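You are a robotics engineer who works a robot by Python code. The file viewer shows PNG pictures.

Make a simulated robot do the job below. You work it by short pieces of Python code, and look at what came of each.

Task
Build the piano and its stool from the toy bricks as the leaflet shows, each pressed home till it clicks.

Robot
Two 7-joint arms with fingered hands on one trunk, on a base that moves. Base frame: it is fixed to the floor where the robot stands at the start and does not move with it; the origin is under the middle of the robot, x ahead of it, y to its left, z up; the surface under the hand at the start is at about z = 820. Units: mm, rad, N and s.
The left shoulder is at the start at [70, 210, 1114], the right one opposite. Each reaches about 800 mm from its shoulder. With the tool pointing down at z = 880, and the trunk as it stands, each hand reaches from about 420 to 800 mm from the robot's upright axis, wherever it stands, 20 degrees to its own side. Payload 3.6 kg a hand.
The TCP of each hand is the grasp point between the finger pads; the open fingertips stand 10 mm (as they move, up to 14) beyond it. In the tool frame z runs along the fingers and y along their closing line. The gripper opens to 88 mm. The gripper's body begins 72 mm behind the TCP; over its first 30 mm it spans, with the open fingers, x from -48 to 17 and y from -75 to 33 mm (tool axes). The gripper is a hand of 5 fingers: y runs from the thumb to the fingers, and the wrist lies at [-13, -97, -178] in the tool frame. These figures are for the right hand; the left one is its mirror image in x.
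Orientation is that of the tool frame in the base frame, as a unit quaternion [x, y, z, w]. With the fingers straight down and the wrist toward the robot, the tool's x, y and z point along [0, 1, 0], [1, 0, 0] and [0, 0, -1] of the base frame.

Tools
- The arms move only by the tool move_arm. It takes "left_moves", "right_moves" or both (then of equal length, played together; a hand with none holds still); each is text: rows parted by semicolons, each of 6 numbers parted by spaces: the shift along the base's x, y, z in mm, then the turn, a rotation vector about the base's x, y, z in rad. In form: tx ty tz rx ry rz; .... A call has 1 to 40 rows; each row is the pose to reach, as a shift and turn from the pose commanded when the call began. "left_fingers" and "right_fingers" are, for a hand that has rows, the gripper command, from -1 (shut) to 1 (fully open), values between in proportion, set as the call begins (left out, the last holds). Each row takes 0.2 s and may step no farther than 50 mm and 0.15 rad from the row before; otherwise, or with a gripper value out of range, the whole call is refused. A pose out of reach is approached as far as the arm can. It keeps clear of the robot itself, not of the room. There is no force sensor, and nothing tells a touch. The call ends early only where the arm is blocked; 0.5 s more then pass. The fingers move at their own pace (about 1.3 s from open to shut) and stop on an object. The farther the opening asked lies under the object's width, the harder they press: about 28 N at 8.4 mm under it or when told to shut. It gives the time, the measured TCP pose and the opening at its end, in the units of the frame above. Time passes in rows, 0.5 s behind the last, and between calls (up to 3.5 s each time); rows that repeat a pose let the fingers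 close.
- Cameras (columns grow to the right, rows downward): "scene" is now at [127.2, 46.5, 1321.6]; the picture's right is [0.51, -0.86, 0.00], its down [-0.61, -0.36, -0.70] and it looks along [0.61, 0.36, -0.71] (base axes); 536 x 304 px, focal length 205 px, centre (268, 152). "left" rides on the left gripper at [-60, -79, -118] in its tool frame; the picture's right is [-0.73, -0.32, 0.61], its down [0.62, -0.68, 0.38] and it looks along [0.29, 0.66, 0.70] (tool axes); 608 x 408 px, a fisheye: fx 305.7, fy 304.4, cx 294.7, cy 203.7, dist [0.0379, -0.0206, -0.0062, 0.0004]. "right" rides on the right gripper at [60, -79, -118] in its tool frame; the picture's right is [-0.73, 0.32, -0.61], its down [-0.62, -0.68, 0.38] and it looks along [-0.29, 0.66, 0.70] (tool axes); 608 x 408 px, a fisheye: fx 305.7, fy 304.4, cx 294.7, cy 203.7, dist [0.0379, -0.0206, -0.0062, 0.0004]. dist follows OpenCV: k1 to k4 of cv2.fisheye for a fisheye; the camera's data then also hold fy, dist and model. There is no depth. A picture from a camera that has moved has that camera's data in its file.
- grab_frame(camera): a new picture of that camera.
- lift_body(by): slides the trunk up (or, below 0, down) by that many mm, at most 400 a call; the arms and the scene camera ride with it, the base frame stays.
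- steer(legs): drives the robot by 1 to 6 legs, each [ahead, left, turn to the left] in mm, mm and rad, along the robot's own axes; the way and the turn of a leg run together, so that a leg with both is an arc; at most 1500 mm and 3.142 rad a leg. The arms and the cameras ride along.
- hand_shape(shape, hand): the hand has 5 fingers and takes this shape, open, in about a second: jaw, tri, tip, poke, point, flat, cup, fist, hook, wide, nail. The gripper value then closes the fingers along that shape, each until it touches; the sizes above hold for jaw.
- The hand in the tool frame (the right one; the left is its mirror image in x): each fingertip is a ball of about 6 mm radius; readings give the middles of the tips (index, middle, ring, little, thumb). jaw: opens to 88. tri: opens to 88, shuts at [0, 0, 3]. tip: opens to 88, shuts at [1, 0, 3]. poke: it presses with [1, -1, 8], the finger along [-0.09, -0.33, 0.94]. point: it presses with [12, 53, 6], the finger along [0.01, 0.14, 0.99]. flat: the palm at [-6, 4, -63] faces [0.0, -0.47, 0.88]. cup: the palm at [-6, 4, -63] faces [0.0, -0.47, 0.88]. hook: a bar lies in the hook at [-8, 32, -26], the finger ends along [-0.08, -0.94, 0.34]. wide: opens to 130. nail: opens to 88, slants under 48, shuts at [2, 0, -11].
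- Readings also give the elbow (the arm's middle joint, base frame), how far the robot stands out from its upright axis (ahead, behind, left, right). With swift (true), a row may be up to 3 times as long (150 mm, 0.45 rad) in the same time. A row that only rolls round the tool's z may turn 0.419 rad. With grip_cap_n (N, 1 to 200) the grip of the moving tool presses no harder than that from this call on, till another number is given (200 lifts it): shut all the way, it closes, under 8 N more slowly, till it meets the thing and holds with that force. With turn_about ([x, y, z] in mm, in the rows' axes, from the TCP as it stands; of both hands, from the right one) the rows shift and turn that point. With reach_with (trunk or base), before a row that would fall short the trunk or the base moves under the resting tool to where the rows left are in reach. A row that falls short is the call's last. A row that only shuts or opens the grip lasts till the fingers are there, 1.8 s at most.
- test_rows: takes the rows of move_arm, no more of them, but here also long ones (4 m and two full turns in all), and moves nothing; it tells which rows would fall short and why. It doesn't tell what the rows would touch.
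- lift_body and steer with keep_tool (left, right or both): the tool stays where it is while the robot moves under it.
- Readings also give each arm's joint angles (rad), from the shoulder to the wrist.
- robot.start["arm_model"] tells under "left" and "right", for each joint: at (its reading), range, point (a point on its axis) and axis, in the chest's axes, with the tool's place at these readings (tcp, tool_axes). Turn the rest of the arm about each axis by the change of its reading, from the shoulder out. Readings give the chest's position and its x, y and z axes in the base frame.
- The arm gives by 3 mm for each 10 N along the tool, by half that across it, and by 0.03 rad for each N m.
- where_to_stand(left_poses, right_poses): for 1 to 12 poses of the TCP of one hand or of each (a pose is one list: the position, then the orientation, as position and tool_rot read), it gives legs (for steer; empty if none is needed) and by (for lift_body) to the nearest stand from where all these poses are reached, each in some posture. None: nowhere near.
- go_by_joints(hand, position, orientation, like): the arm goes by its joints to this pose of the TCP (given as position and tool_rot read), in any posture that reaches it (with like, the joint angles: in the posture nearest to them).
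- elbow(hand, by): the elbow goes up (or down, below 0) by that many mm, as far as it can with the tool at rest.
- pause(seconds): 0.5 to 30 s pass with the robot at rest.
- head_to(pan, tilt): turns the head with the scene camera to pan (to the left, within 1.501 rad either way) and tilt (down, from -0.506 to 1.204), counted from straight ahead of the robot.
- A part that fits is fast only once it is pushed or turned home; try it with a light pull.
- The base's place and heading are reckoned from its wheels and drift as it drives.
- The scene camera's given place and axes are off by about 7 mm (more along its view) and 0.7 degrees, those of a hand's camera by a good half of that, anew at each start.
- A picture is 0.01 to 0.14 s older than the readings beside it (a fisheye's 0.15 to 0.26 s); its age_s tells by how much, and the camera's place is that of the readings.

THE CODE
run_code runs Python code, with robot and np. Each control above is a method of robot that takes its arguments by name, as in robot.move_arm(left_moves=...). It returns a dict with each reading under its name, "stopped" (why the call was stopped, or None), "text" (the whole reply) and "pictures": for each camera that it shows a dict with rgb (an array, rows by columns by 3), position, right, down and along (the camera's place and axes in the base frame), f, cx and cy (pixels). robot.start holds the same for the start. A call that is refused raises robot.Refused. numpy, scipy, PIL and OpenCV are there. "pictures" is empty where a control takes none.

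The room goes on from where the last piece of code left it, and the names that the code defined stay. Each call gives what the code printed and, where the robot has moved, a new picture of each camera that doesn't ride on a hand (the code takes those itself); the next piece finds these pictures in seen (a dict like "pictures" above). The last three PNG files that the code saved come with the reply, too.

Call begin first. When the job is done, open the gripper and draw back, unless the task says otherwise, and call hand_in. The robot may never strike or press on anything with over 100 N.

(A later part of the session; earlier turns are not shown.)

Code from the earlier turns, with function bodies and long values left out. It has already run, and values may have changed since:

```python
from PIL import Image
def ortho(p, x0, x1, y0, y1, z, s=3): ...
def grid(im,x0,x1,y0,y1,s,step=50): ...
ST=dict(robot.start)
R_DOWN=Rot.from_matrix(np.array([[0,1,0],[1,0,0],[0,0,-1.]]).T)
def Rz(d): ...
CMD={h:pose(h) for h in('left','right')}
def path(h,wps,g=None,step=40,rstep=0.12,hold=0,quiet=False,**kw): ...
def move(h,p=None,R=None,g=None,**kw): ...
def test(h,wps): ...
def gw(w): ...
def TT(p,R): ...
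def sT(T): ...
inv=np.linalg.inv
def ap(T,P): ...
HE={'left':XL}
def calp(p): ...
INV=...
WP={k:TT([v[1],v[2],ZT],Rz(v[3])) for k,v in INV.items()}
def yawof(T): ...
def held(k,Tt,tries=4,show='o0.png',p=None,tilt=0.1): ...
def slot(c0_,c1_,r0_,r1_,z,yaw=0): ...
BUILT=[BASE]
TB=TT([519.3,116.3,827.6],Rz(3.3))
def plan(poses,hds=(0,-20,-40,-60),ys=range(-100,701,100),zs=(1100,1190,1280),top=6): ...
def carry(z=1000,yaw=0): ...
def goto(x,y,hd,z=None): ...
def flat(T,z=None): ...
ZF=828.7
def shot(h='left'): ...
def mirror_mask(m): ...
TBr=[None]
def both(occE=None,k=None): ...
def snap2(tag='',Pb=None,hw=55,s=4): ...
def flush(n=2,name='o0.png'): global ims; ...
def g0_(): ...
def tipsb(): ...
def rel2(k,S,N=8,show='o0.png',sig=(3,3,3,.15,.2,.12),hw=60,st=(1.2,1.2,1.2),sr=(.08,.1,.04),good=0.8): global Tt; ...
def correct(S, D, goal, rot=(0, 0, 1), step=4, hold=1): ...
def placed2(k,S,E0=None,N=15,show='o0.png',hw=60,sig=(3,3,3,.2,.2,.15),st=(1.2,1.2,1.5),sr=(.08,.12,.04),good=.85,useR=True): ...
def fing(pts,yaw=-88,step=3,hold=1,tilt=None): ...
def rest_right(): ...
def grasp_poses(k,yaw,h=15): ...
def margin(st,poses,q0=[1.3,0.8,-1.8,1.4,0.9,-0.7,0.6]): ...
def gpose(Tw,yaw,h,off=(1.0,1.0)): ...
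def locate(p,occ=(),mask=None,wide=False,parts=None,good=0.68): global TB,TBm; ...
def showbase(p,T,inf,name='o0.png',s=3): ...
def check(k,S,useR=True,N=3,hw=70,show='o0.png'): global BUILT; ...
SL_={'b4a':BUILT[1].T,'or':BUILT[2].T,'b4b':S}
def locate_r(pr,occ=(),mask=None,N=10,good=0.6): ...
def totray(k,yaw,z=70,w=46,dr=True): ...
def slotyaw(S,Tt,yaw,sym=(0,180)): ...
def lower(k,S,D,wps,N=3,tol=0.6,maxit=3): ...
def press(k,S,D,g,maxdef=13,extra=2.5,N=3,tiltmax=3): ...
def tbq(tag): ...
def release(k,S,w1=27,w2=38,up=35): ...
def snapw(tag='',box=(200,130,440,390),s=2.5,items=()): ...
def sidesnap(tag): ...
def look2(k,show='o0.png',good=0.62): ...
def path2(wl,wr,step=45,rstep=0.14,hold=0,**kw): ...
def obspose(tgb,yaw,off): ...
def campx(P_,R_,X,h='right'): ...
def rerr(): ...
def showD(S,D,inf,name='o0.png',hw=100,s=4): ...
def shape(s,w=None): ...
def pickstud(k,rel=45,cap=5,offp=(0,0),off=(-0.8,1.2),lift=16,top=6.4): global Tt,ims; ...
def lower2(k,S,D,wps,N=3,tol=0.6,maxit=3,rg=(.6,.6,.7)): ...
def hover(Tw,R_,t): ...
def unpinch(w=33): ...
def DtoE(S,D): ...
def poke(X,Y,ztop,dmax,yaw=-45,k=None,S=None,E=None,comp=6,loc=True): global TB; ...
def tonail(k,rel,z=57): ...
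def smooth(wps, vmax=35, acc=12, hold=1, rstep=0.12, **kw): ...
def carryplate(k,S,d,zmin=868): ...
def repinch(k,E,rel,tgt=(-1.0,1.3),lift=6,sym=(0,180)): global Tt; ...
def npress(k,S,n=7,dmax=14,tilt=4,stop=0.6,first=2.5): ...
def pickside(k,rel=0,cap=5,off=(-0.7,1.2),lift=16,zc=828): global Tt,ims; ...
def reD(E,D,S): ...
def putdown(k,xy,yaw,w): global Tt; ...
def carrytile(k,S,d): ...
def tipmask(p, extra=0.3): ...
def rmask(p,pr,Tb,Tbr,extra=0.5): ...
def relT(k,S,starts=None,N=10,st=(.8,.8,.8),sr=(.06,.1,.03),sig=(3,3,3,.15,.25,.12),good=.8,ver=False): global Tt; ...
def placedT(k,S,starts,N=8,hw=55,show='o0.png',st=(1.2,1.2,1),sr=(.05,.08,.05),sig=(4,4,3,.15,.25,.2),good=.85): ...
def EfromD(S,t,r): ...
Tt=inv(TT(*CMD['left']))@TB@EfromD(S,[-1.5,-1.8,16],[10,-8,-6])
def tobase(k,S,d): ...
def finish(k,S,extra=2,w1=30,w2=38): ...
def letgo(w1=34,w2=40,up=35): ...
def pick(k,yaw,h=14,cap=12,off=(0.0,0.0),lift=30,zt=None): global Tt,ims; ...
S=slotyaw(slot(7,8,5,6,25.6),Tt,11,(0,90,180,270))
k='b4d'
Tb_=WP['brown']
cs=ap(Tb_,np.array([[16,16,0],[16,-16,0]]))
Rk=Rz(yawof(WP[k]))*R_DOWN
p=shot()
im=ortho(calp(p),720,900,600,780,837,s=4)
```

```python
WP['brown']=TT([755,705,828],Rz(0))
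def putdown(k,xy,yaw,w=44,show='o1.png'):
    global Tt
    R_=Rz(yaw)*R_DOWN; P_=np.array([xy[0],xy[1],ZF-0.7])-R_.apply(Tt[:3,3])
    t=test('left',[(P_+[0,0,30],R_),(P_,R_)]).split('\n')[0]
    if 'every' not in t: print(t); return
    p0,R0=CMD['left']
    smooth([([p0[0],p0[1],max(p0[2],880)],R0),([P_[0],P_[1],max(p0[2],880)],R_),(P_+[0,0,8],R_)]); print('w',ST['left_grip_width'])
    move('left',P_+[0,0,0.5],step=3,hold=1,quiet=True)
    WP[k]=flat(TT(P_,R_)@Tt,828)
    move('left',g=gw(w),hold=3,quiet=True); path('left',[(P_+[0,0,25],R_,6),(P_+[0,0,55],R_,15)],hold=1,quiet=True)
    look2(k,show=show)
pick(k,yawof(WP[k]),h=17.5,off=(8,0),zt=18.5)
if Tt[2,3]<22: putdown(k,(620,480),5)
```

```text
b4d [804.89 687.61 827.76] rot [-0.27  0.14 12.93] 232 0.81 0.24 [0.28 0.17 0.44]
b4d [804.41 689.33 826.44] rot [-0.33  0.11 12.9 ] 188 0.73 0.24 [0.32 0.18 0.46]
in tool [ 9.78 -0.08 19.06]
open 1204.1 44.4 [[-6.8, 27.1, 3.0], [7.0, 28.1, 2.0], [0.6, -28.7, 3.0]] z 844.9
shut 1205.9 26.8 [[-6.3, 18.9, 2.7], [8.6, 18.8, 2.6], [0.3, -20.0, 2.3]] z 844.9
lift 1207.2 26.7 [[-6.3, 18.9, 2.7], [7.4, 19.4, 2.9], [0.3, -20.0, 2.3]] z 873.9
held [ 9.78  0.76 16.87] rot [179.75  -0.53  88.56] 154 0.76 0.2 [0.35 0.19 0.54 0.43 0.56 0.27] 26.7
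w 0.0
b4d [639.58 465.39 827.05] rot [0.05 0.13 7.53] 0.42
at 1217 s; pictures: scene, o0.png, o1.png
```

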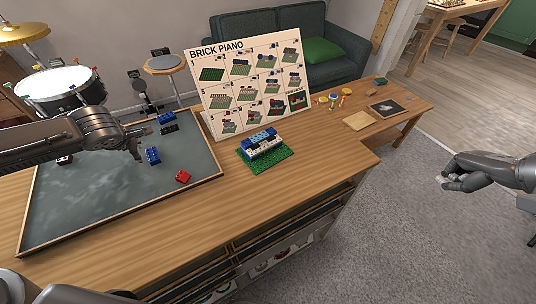

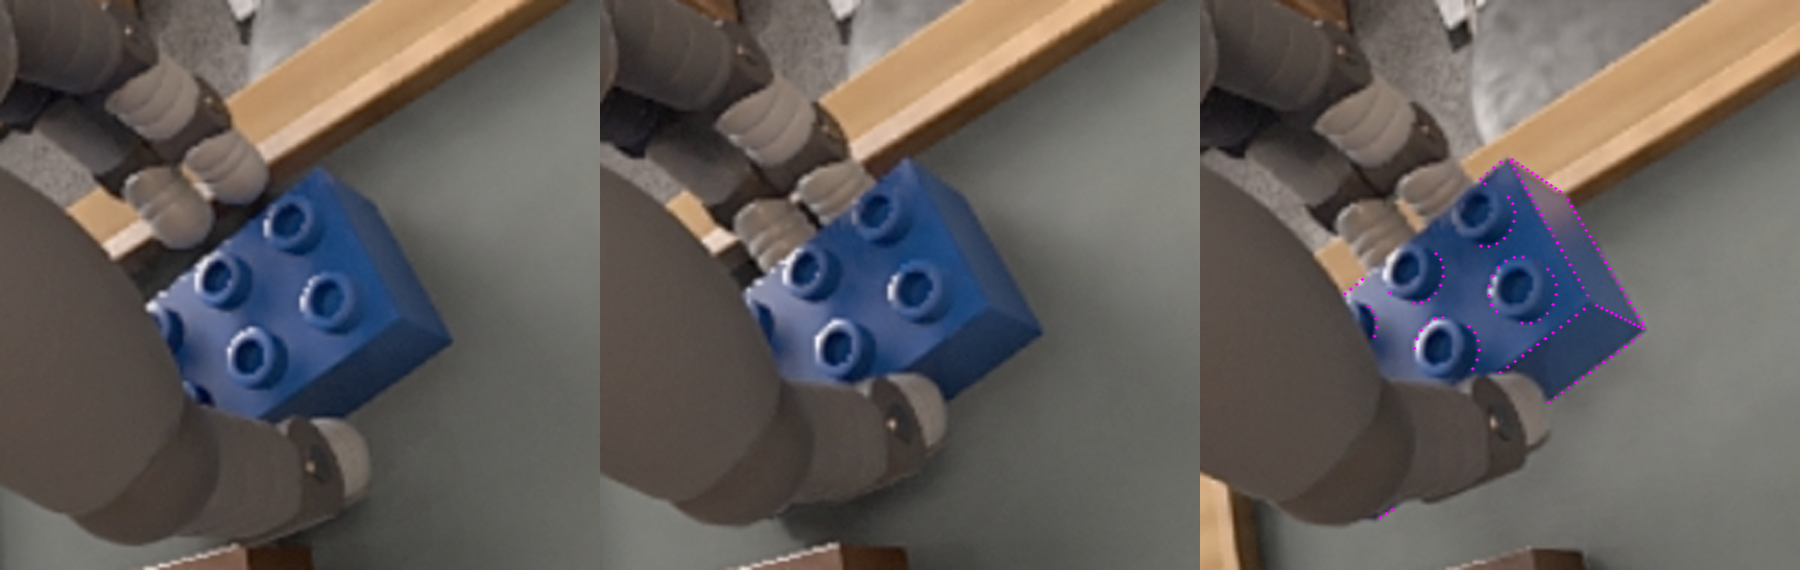

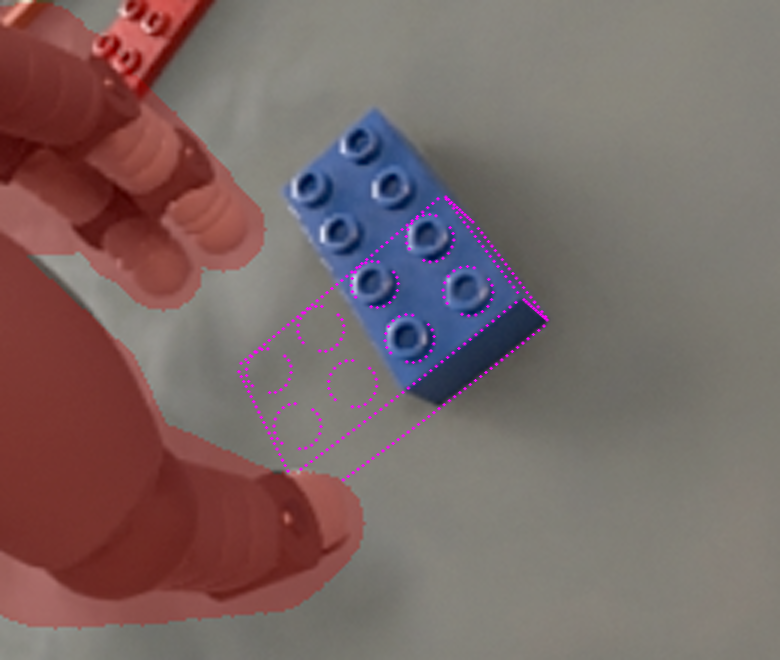

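```python
WP['b4d']=TT([657,451,828],Rz(-82.5)); look2('b4d',show=None)
k='brown'; print(totray(k,0,w=46,dr=False)); look2(k,show=None)
pick(k,yawof(WP[k]),h=14,cap=18,off=(0,0),zt=15.5)
```

```text
b4d [657.4  451.42 827.59] rot [  0.06  -0.02 -82.62] 0.83
brown [755.57 705.44 827.76] rot [-0.22  0.18  0.  ] 208 0.84 0.22 [0.29 0.22 0.67]
True
brown [755.6  705.46 827.6 ] rot [-0.4   0.32 -0.01] 0.85
brown [754.19 706.19 826.  ] rot [-0.41  0.21  0.01] 185 0.79 0.23 [0.33 0.22 0.55]
brown [754.67 705.5  826.6 ] rot [-0.45  0.27 -0.19] 161 0.79 0.23 [0.33 0.21 0.49]
in tool [-0.68  0.48 15.4 ]
open 1222.3 45.2 [[-6.9, 28.2, 3.8], [6.9, 29.3, 3.5], [-0.3, -30.7, 2.1]] z 842.2
shut 1224.2 23.0 [[-7.4, 17.5, 2.9], [8.1, 18.8, 3.3], [0.4, -20.9, 3.3]] z 842.2
lift 1225.5 22.9 [[-7.4, 17.5, 2.9], [8.1, 18.8, 3.3], [0.4, -20.9, 3.3]] z 872.0
held [ 0.53  0.14 13.48] rot [-179.65    0.16   91.03] 109 0.83 0.2 [0.5  0.28 0.75 0.49 0.68 0.4 ] 22.9
at 1226 s; pictures: scene, o0.png
```

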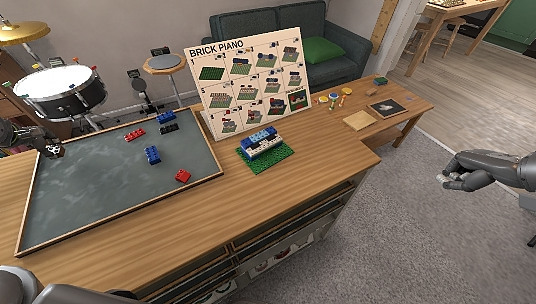

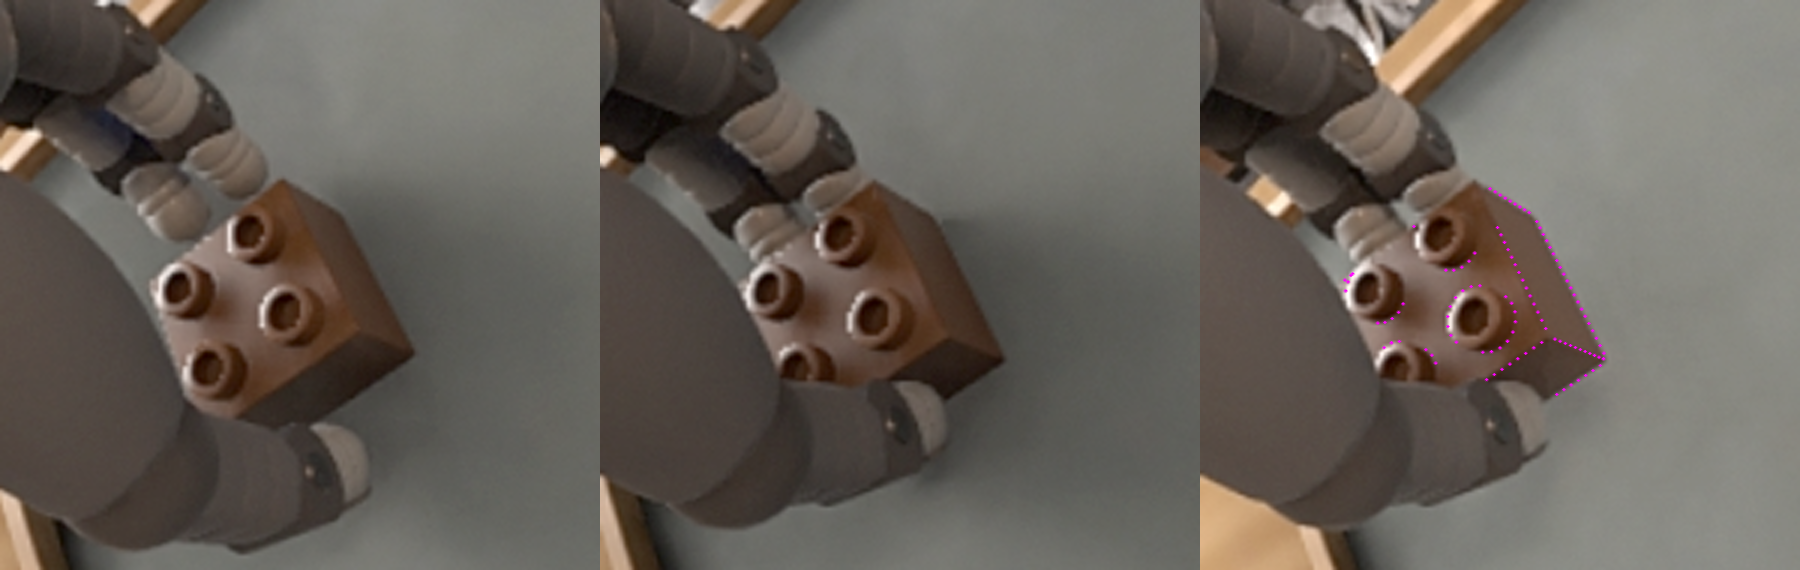

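```python
def putdown(k,xy,yaw,w=44,show='o1.png',zc=14):
    global Tt
    R_=Rz(yaw)*R_DOWN; P_=np.array([xy[0],xy[1],ZF-0.7])-R_.apply(Tt[:3,3])
    t=test('left',[(P_+[0,0,30],R_),(P_,R_)]).split('\n')[0]
    if 'every' not in t: print(t); return
    p0,R0=CMD['left']
    smooth([([p0[0]+.2*(P_[0]-p0[0]),p0[1]+.2*(P_[1]-p0[1]),p0[2]],R0),(P_+[0,0,zc],R_),(P_+[0,0,6],R_)],vmax=22,acc=7); print('w',ST['left_grip_width'])
    if ST['left_grip_width']>8: Tt,inf,p=held(k,Tt,show=None,tries=3)
    move('left',P_+[0,0,0.5],step=3,hold=1,quiet=True)
    WP[k]=flat(TT(P_,R_)@Tt,828)
    move('left',g=gw(w),hold=3,quiet=True); path('left',[(P_+[0,0,25],R_,6),(P_+[0,0,55],R_,15)],hold=1,quiet=True)
    look2(k,show=show)
putdown(k,(610,580),0)
k='b4c'; print(totray(k,yawof(WP[k]),w=44,dr=False)); look2(k,show=None); print(ST['left_joint angles'])
p=shot(); im=ortho(calp(p),740,920,290,480,837,s=4); Image.fromarray(grid(im,740,920,290,480,4,step=20)).save('o0.png')
```

```text
w 22.9
held [ 0.53 -0.02 13.45] rot [-179.65   -0.05   91.05] 109 0.82 0.2 [0.54 0.29 0.76 0.53 0.69 0.4 ] 22.9
brown [610.23 579.96 828.01] rot [-0.17  0.18 -1.09] 0.87
b4c [834.71 387.84 827.72] rot [-0.19  0.15 15.35] 253 0.84 0.24 [0.27 0.19 0.57]
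True
b4c [834.7  387.82 827.68] rot [-0.29  0.25 15.34] 0.84
[1.342, 0.805, -1.325, 0.819, 0.855, -1.148, 1.038]
at 1236 s; pictures: scene, o1.png, o0.png
```

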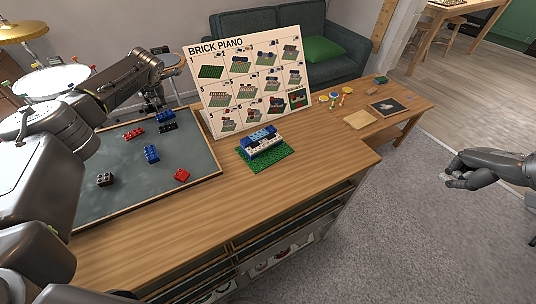

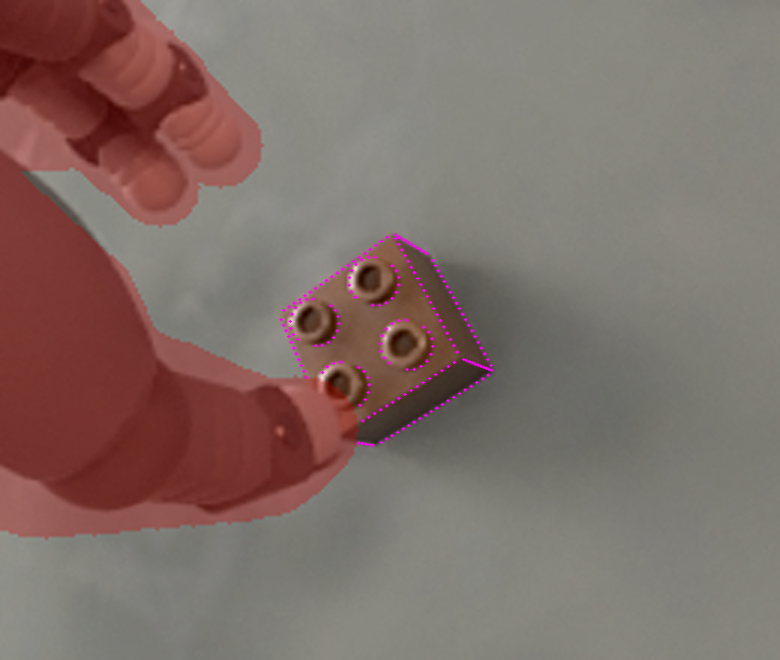

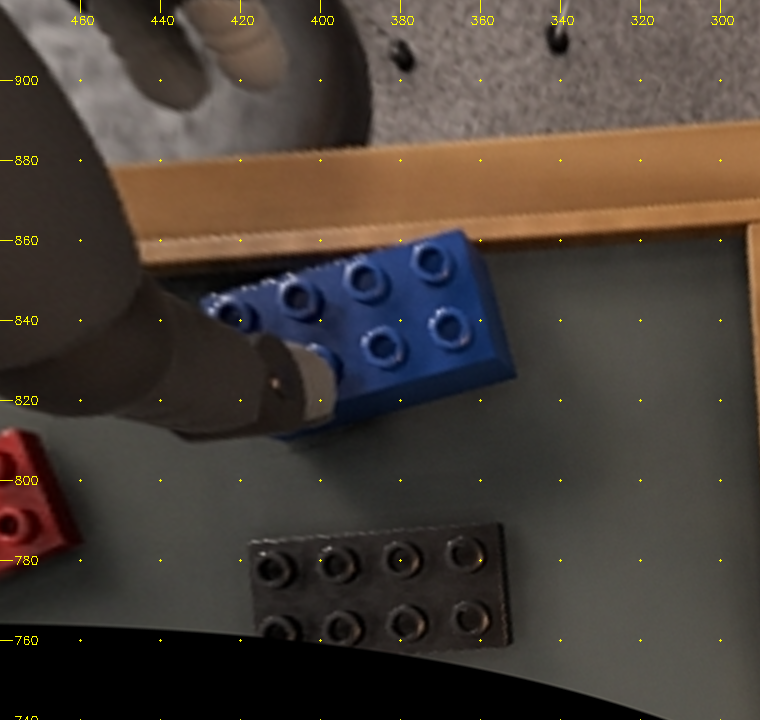

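```python
pick(k,yawof(WP[k]),h=18.8,cap=18,off=(0,0),zt=19.6,lift=20)
if Tt[2,3]<22: putdown(k,(645,352),8,zc=18)
```

```text
b4c [834.94 387.86 827.18] rot [-0.35  0.28 15.29] 257 0.84 0.24 [0.25 0.16 0.41]
b4c [835.25 388.58 826.68] rot [-0.43  0.19 15.11] 231 0.81 0.27 [0.27 0.15 0.38]
in tool [ 0.62  0.48 20.12]
open 1238.7 43.7 [[-6.9, 28.2, 4.7], [6.6, 28.0, 2.8], [-0.4, -27.9, 3.3]] z 847.8
shut 1240.5 23.6 [[-7.2, 18.0, 3.3], [7.2, 18.7, 2.5], [1.1, -20.2, 1.6]] z 847.6
lift 1241.7 22.2 [[-8.1, 17.8, 3.8], [7.0, 18.6, 2.6], [0.1, -19.2, 3.7]] z 866.5
held [ 0.4   0.92 18.14] rot [-179.74   -0.34   91.42] 186 0.79 0.22 [0.3  0.16 0.44 0.39 0.5  0.27] 22.2
w 22.4
held [-0.47  0.91 18.29] rot [-179.97   -1.13   89.16] 190 0.82 0.22 [0.34 0.14 0.45 0.39 0.48 0.27] 22.4
b4c [644.76 352.7  829.7 ] rot [-0.13  0.17  6.44] 0.87
at 1249 s; pictures: scene, o0.png, o1.png
```

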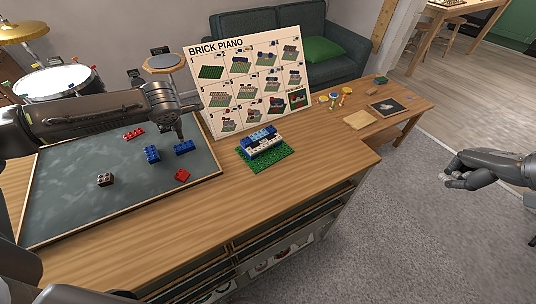

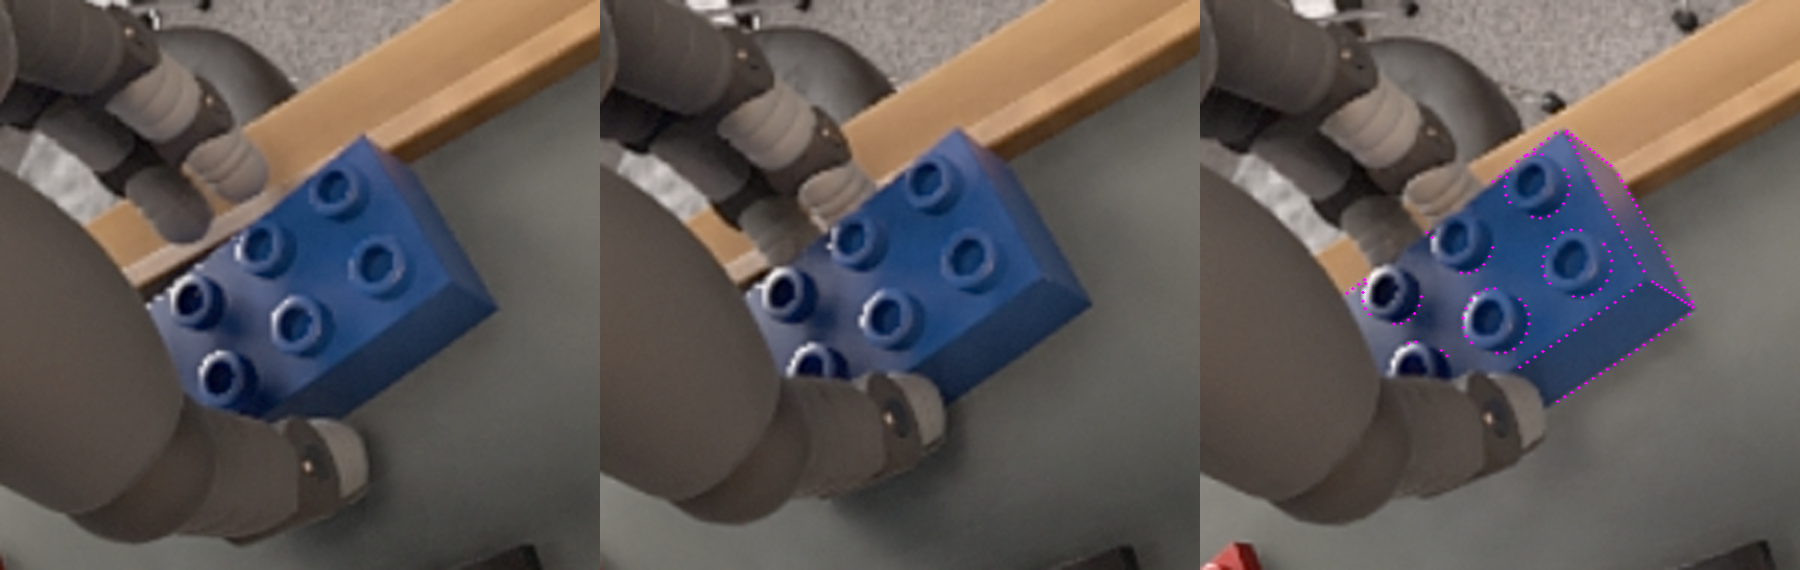

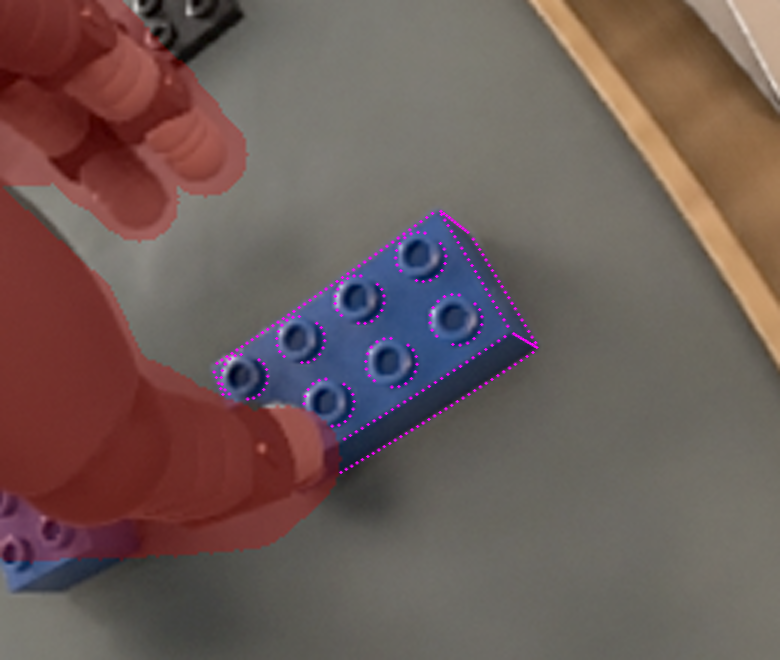

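```python
ps=[(ap(TB,[32,y,z]),Rz(11)*R_DOWN) for y,z in((32,58),(-32,58),(-32,100),(0,70),(0,105))]
for st in[(50,200,0,1130),(50,200,0,1190),(50,170,0,1130),(50,170,0,1190),(40,150,0,1230),(20,120,0,1230)]:
    print(st,np.array(margin(st,ps)),{kk+'/%d'%yw:float(margin(st,grasp_poses(kk,yw,0)[:1])[0]) for kk,yw in(('b4d',-82),('b4c',6),('bp',4),('rp',22),('sl',-40),('brown',0))})
carry(1000,0); goto(45,170,0,1190)
move('left',ap(TB,[0,10,125]),Rz(-20)*R_DOWN,hold=1,quiet=True)
p=shot(); T,inf=locate(p,wide=True); print(sT(TB),inf['inl']); showbase(p,T,inf)
```

```text
(50, 200, 0, 1130) [0.2  0.18 0.19 0.2  0.21] {'b4d/-82': 0.19, 'b4c/6': 0.32, 'bp/4': 0.53, 'rp/22': 0.39, 'sl/-40': 0.5, 'brown/0': 0.65}
(50, 200, 0, 1190) [0.18 0.16 0.17 0.18 0.19] {'b4d/-82': 0.2, 'b4c/6': 0.36, 'bp/4': 0.61, 'rp/22': -16.0, 'sl/-40': 0.61, 'brown/0': 0.77}
(50, 170, 0, 1130) [0.2  0.19 0.21 0.21 0.22] {'b4d/-82': 0.14, 'b4c/6': 0.34, 'bp/4': 0.55, 'rp/22': 0.23, 'sl/-40': 0.52, 'brown/0': 0.7}
(50, 170, 0, 1190) [0.18 0.17 0.19 0.18 0.2 ] {'b4d/-82': 0.13, 'b4c/6': 0.39, 'bp/4': 0.61, 'rp/22': -19.0, 'sl/-40': 0.63, 'brown/0': 0.82}
(40, 150, 0, 1230) [0.17 0.18 0.19 0.18 0.19] {'b4d/-82': -17.0, 'b4c/6': 0.49, 'bp/4': -12.0, 'rp/22': -63.0, 'sl/-40': 0.77, 'brown/0': 0.93}
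(20, 120, 0, 1230) [0.19 0.2  0.2  0.2  0.2 ] {'b4d/-82': -43.0, 'b4c/6': 0.57, 'bp/4': -39.0, 'rp/22': -101.0, 'sl/-40': 0.89, 'brown/0': 0.93}
stand [ 45.4 164.2  -0.3] [47.4, 162.8, 1190.2] left [ 507.   424.2 1046.8] [2.094, 1.295, -2.014, 2.293, 1.148, -1.183, 1.091]
[538.58 100.9  827.57] rot [ 0.2   0.75 11.36] 0.695940587444309
at 1261 s; pictures: scene, o0.png
```

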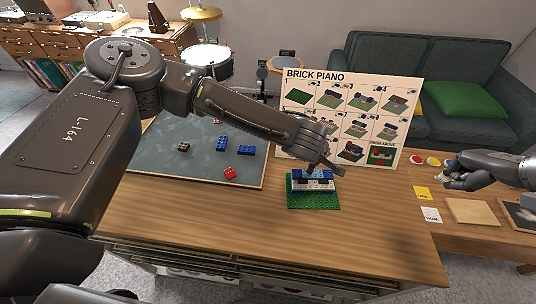

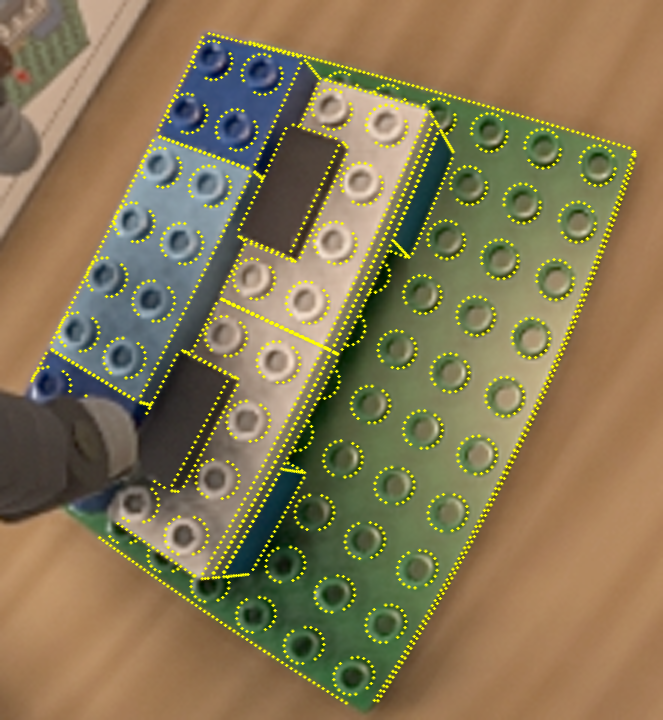

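```python
k='b4c'; totray(k,yawof(WP[k]),w=46,dr=False); look2(k,show=None)
Pr,Rr=obspose([32,32,62],35,[-85,-170,130]); t=test('right',[(Pr,Rr)]).split('\n')[0]; print(Pr,campx(Pr,Rr,ap(TB,[32,32,55])),t)
path('right',[(Pr+[-30,-60,50],Rr,30),(Pr,Rr,20)],hold=1,quiet=True)
pick(k,yawof(WP[k]),h=14.5,cap=18,off=(0,0),zt=15.5)
S=slotyaw(slot(1,4,5,6,44.8),Tt,11)
if Tt[2,3]<20 and tobase(k,S,[0,0,20]):
    Tb,infb=locate(shot(),occ=[INV[k][0].at(inv(HE['left'])@Tt)],wide=True); Tt[2,3]-=1
    TBr[0]=np.eye(4); D,inf=rel2(k,S,show=None,N=6,good=.7); showD(S,D,inf,'o1.png',hw=80,s=5)
```

```text
b4c [644.19 356.56 827.54] rot [-0.17  0.42  5.96] 278 0.43 0.32 [0.31 0.27 0.78]
b4c [646.08 343.09 825.94] rot [-0.14  0.41  6.  ] 0.84
[578.61 -35.31 901.26] [157.68  35.1 ] every row is in reach
b4c [647.2  342.75 827.92] rot [-0.14  0.35  6.08] 263 0.84 0.23 [0.24 0.14 0.37]
b4c [647.74 342.65 828.13] rot [-0.16  0.31  6.23] 210 0.85 0.25 [0.26 0.14 0.39]
in tool [-0.15  0.53 14.37]
b4c [647.69 343.05 828.91] rot [-0.23  0.33  6.22] 205 0.83 0.25 [0.27 0.14 0.4 ]
in tool [ 0.25  0.52 14.72]
open 1271.0 46.0 [[-8.0, 28.9, 4.8], [6.9, 28.7, 3.1], [0.4, -29.1, 2.7]] z 843.3
shut 1272.9 22.0 [[-6.5, 18.6, 4.1], [8.4, 17.9, 2.7], [0.7, -20.9, 2.9]] z 843.5
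lift 1274.3 21.9 [[-6.5, 18.6, 4.1], [8.4, 17.9, 2.7], [0.7, -20.9, 2.9]] z 875.0
held [ 0.23  0.57 14.61] rot [179.94  -0.29  90.7 ] 185 0.79 0.21 [0.31 0.15 0.45 0.37 0.49 0.26] 21.9
[1.745, 0.117, -2.112, 1.721, 1.004, -1.244, 2.033] 21.9
rel [-1.31  0.25 19.83] rot [0.32 0.5  0.46] | in hand [ 0.12  0.22 14.2 ] | inl 0.74 (0.66 0.51) w 21.9 TB [539.78 100.3  828.33] t 1277.9
at 1278 s; pictures: scene, o0.png, o1.png
```

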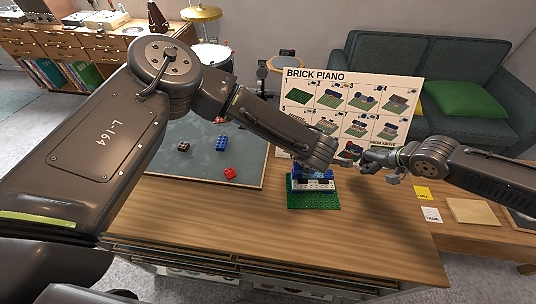

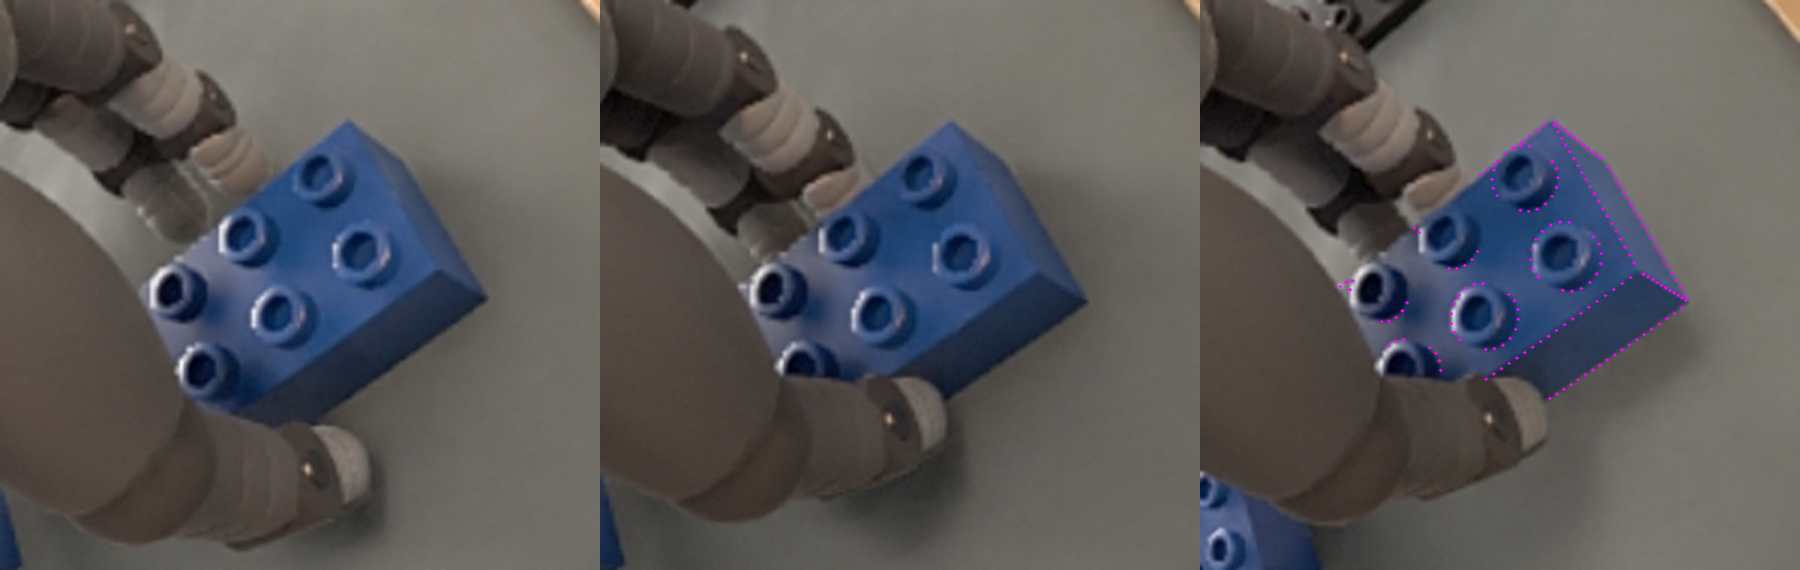

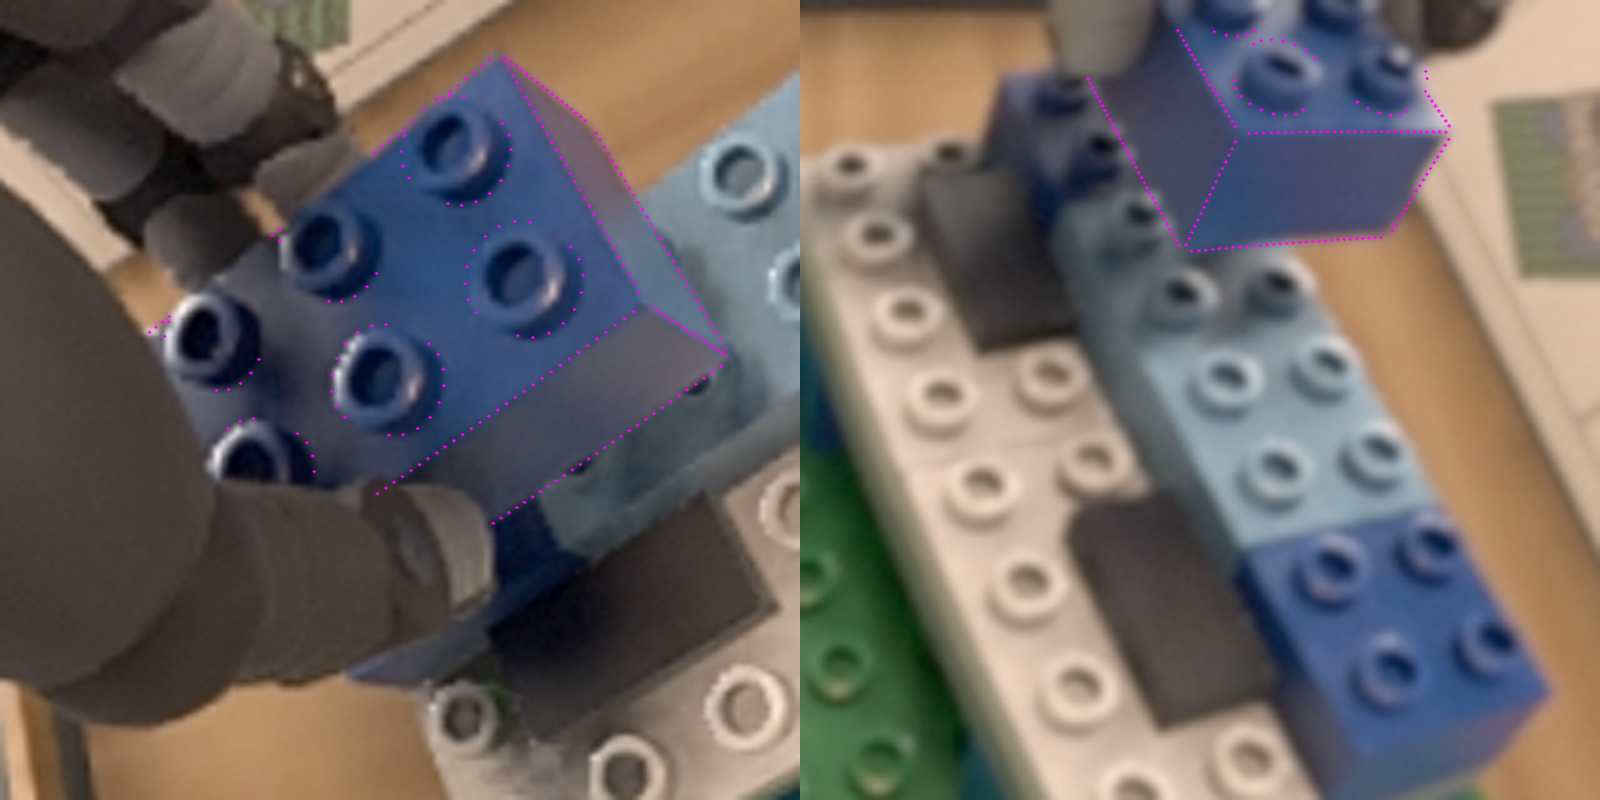

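```python
D,inf=lower2(k,S,D,[(0.2,0,10),(0.2,0.1,6.2)],N=5,tol=.5,rg=(.7,.7,.6))
correct(S,D,(0.2,0.1,3.2),rot=(0,0,.5),step=2); D,inf=rel2(k,S,show=None,N=5,good=.7)
D,inf=npress(k,S,dmax=13,n=8); showD(S,D,inf,hw=80,s=5)
```

```text
rel [ 1.26  0.47 11.45] rot [-0.    0.04  0.02] | in hand [ 0.06  0.08 14.03] | inl 0.77 (0.66 0.50) w 21.8 TB [538.71  99.53 827.07] t 1278.8
rel [0.11 0.15 6.97] rot [0.19 0.01 0.1 ] | in hand [ 0.18  0.41 14.51] | inl 0.75 (0.66 0.49) w 21.8 TB [539.16  99.61 825.84] t 1279.7
rel [-0.04  0.17  3.86] rot [0.38 0.15 0.47] | in hand [ 0.13  0.14 13.96] | inl 0.70 (0.68 0.49) w 21.9 TB [539.09  99.51 825.73] t 1280.5
rel [-0.05  0.22  3.54] rot [0.34 0.21 0.42] | in hand [ 0.19  0.19 13.64] | inl 0.69 (0.68 0.50) w 21.9 TB [539.05  99.58 823.89] t 1281.1
   defl 4.2
rel [-0.14  0.19  3.45] rot [0.38 0.34 0.5 ] | in hand [ 0.25  0.11 13.18] | inl 0.69 (0.68 0.49) w 22.2 TB [538.95  99.66 822.01] t 1281.8
   defl 5.6
rel [-0.22  0.19  3.28] rot [0.45 0.47 0.48] | in hand [ 0.35 -0.07 12.61] | inl 0.65 (0.69 0.50) w 22.3 TB [538.77  99.77 820.24] t 1282.5
   defl 7.0
rel [-0.13  0.17  3.07] rot [0.41 0.22 0.45] | in hand [ 0.46 -0.16 12.17] | inl 0.71 (0.69 0.50) w 22.8 TB [538.52  99.87 818.42] t 1283.2
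   defl 8.7
rel [-0.39  0.18  1.3 ] rot [-0.15  0.91  0.43] | in hand [ 0.29 -0.54 11.88] | inl 0.74 (0.70 0.50) w 22.7 TB [538.44  99.67 818.  ] t 1283.9
   defl 7.7
rel [-0.21  0.27  0.29] rot [0.56 0.38 0.41] | in hand [ 0.58 -0.52 11.16] | inl 0.73 (0.72 0.49) w 22.8 TB [538.13  99.89 817.27] t 1284.7
   defl 9.4
at 1285 s; pictures: scene, o0.png
```

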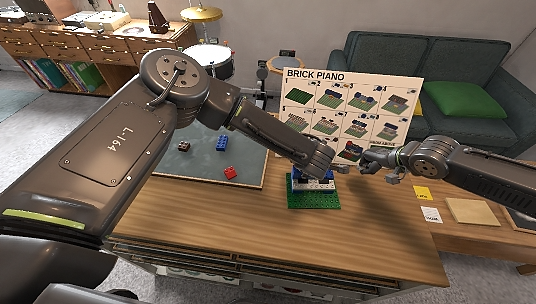

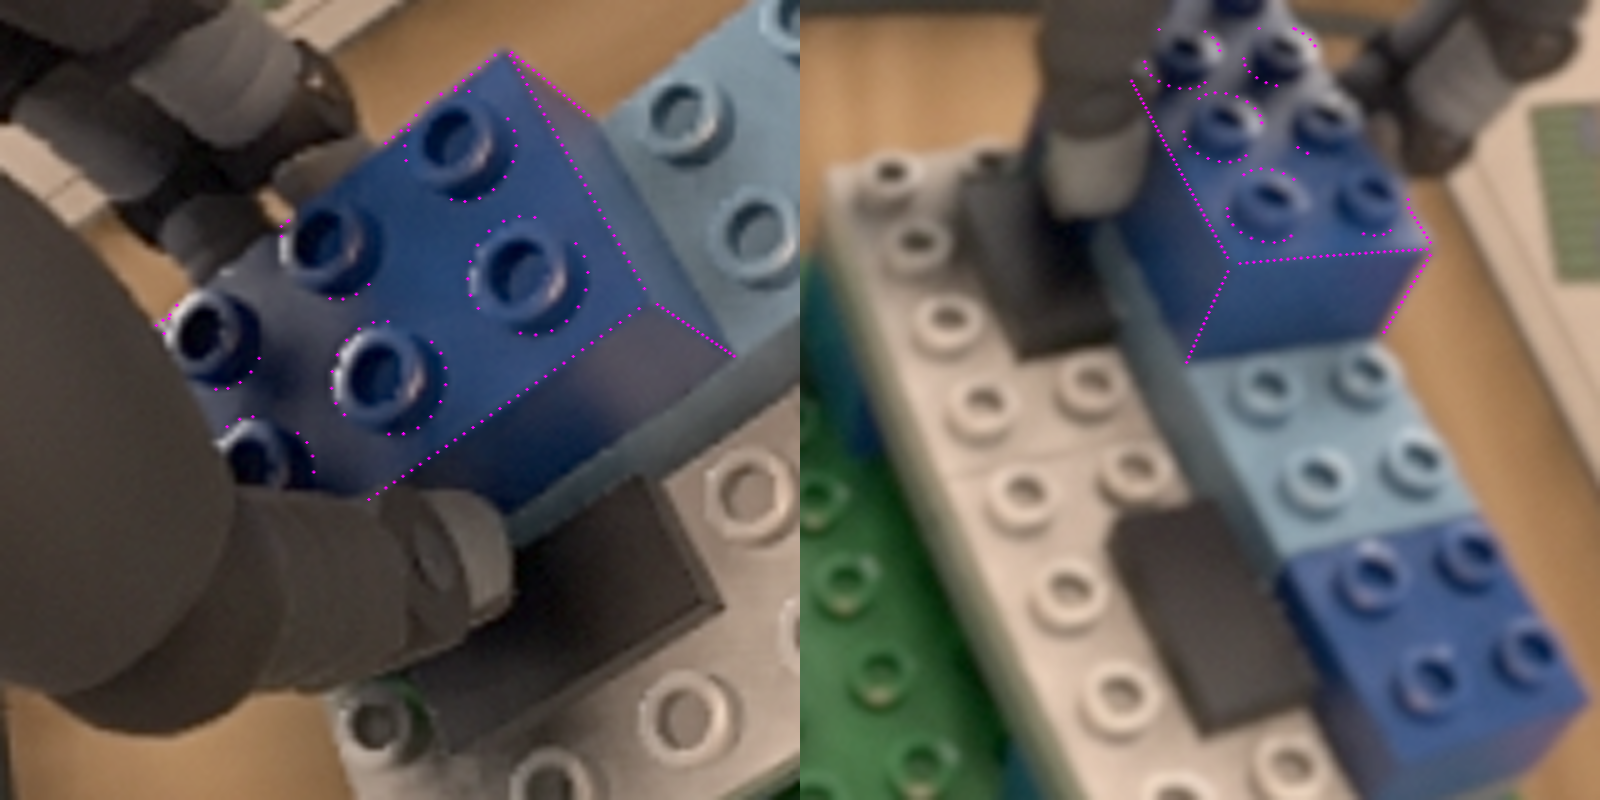

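```python
finish(k,S,extra=3.5,w1=32,w2=42); check(k,S,show='o1.png',hw=80)
for kk in('b4d','brown'): WP[kk]=TT([2.5,-10,0],np.eye(3))@WP[kk]
k='b4d'; print(totray(k,yawof(WP[k]),w=46,dr=False)); look2(k,show=None); print(ST['left_joint angles'])
```

```text
last defl 10.7
placed b4c [-0.02  0.18  0.25] rot [ 0.39 -0.05  0.41] inl 0.79 (0.66, 0.48) TB [539.35  98.49 828.78] 11.0
b4d [659.42 437.79 827.53] rot [ -0.09  -0.05 -83.17] 299 0.74 0.26 [0.24 0.18 0.5 ]
True
b4d [659.36 437.81 827.6 ] rot [ -0.2   -0.12 -83.18] 0.73
[1.424, 0.677, -1.719, 0.784, 2.334, -1.225, -1.541]
at 1297 s; pictures: scene, o1.png, o0.png
```

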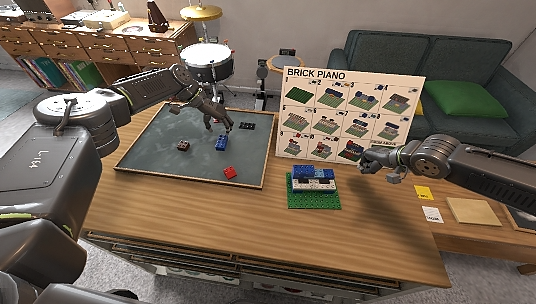

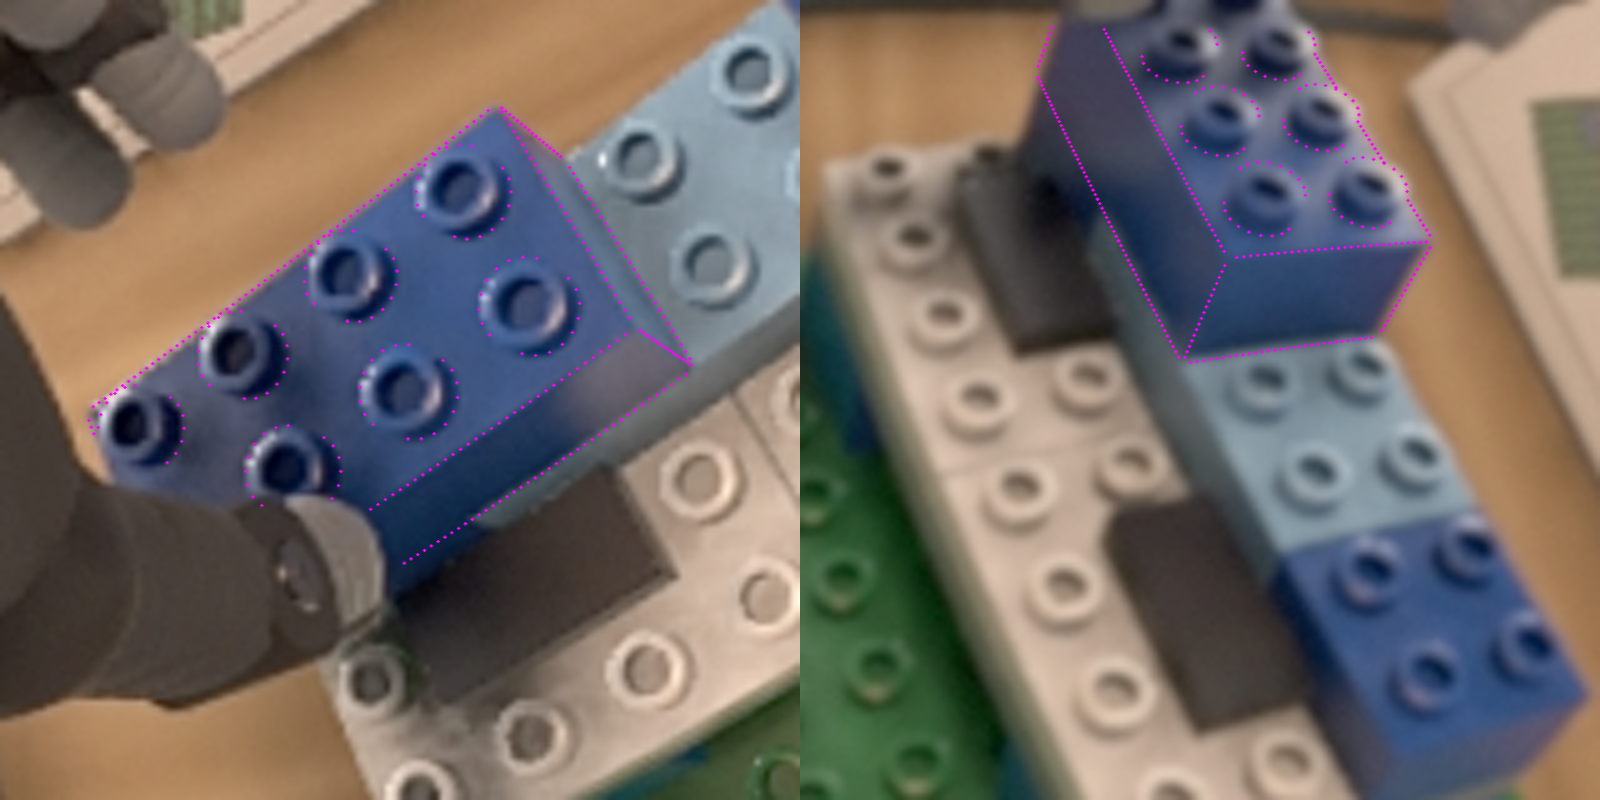

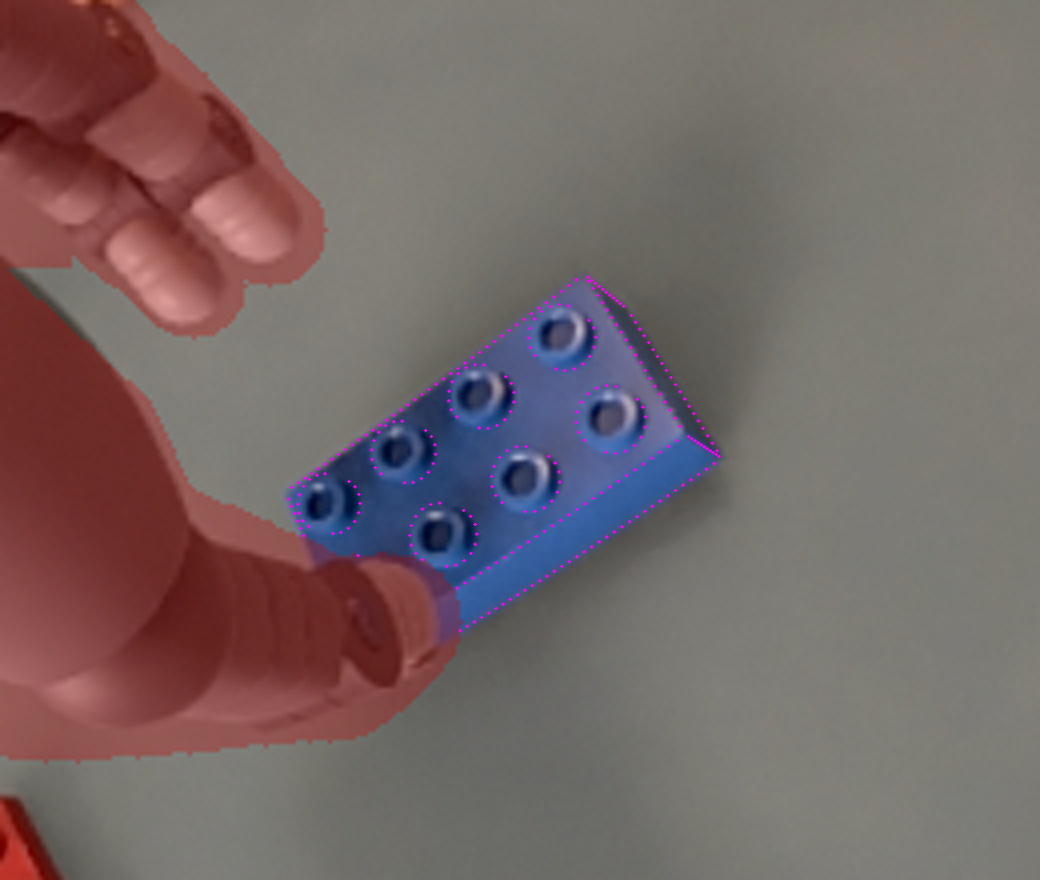

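```python
import inspect
Pr,Rr=obspose([32,-32,62],35,[-90,-170,130]); print(Pr); print(test('right',[(Pr,Rr)]).split('\n')[0])
move('right',Pr,Rr,step=25,hold=1)
k='b4d'; print(WP[k][:3,3], yawof(WP[k]), CMD['left'][0], ST['left_grip_width'])
pick(k,yawof(WP[k]),h=14.5,cap=18,off=(0,0),zt=15.5)
```

```text
[ 586.65 -100.1   902.6 ]
every row is in reach
right at [587.4 -99.9 902.5] err [ 0.75  0.2  -0.1 ] roterr(deg) [ 0.05 -0.15 -0.03] w 0.0
[659.36 437.81 827.6 ] -83.1810528796625 [659.9  441.42 897.59] 45.5
b4d [659.01 440.19 825.64] rot [ -0.31  -0.15 -83.3 ] 252 0.78 0.25 [0.25 0.15 0.42]
b4d [659.42 440.19 827.22] rot [ -0.39  -0.01 -83.48] 210 0.83 0.24 [0.28 0.15 0.4 ]
in tool [ 0.41  0.04 15.28]
open 1300.5 45.5 [[-7.2, 28.8, 3.8], [6.5, 28.7, 3.2], [0.0, -28.9, 3.8]] z 842.5
shut 1302.4 23.2 [[-7.7, 17.9, 2.7], [8.0, 18.4, 3.4], [0.6, -19.8, 1.9]] z 842.3
lift 1303.7 23.2 [[-7.7, 17.9, 2.7], [8.0, 18.4, 3.4], [0.6, -19.8, 1.9]] z 871.6
held [ 0.88  0.8  13.88] rot [179.17  -0.11  90.6 ] 176 0.79 0.21 [0.34 0.16 0.51 0.38 0.47 0.28] 23.2
at 1304 s; pictures: scene, o0.png
```

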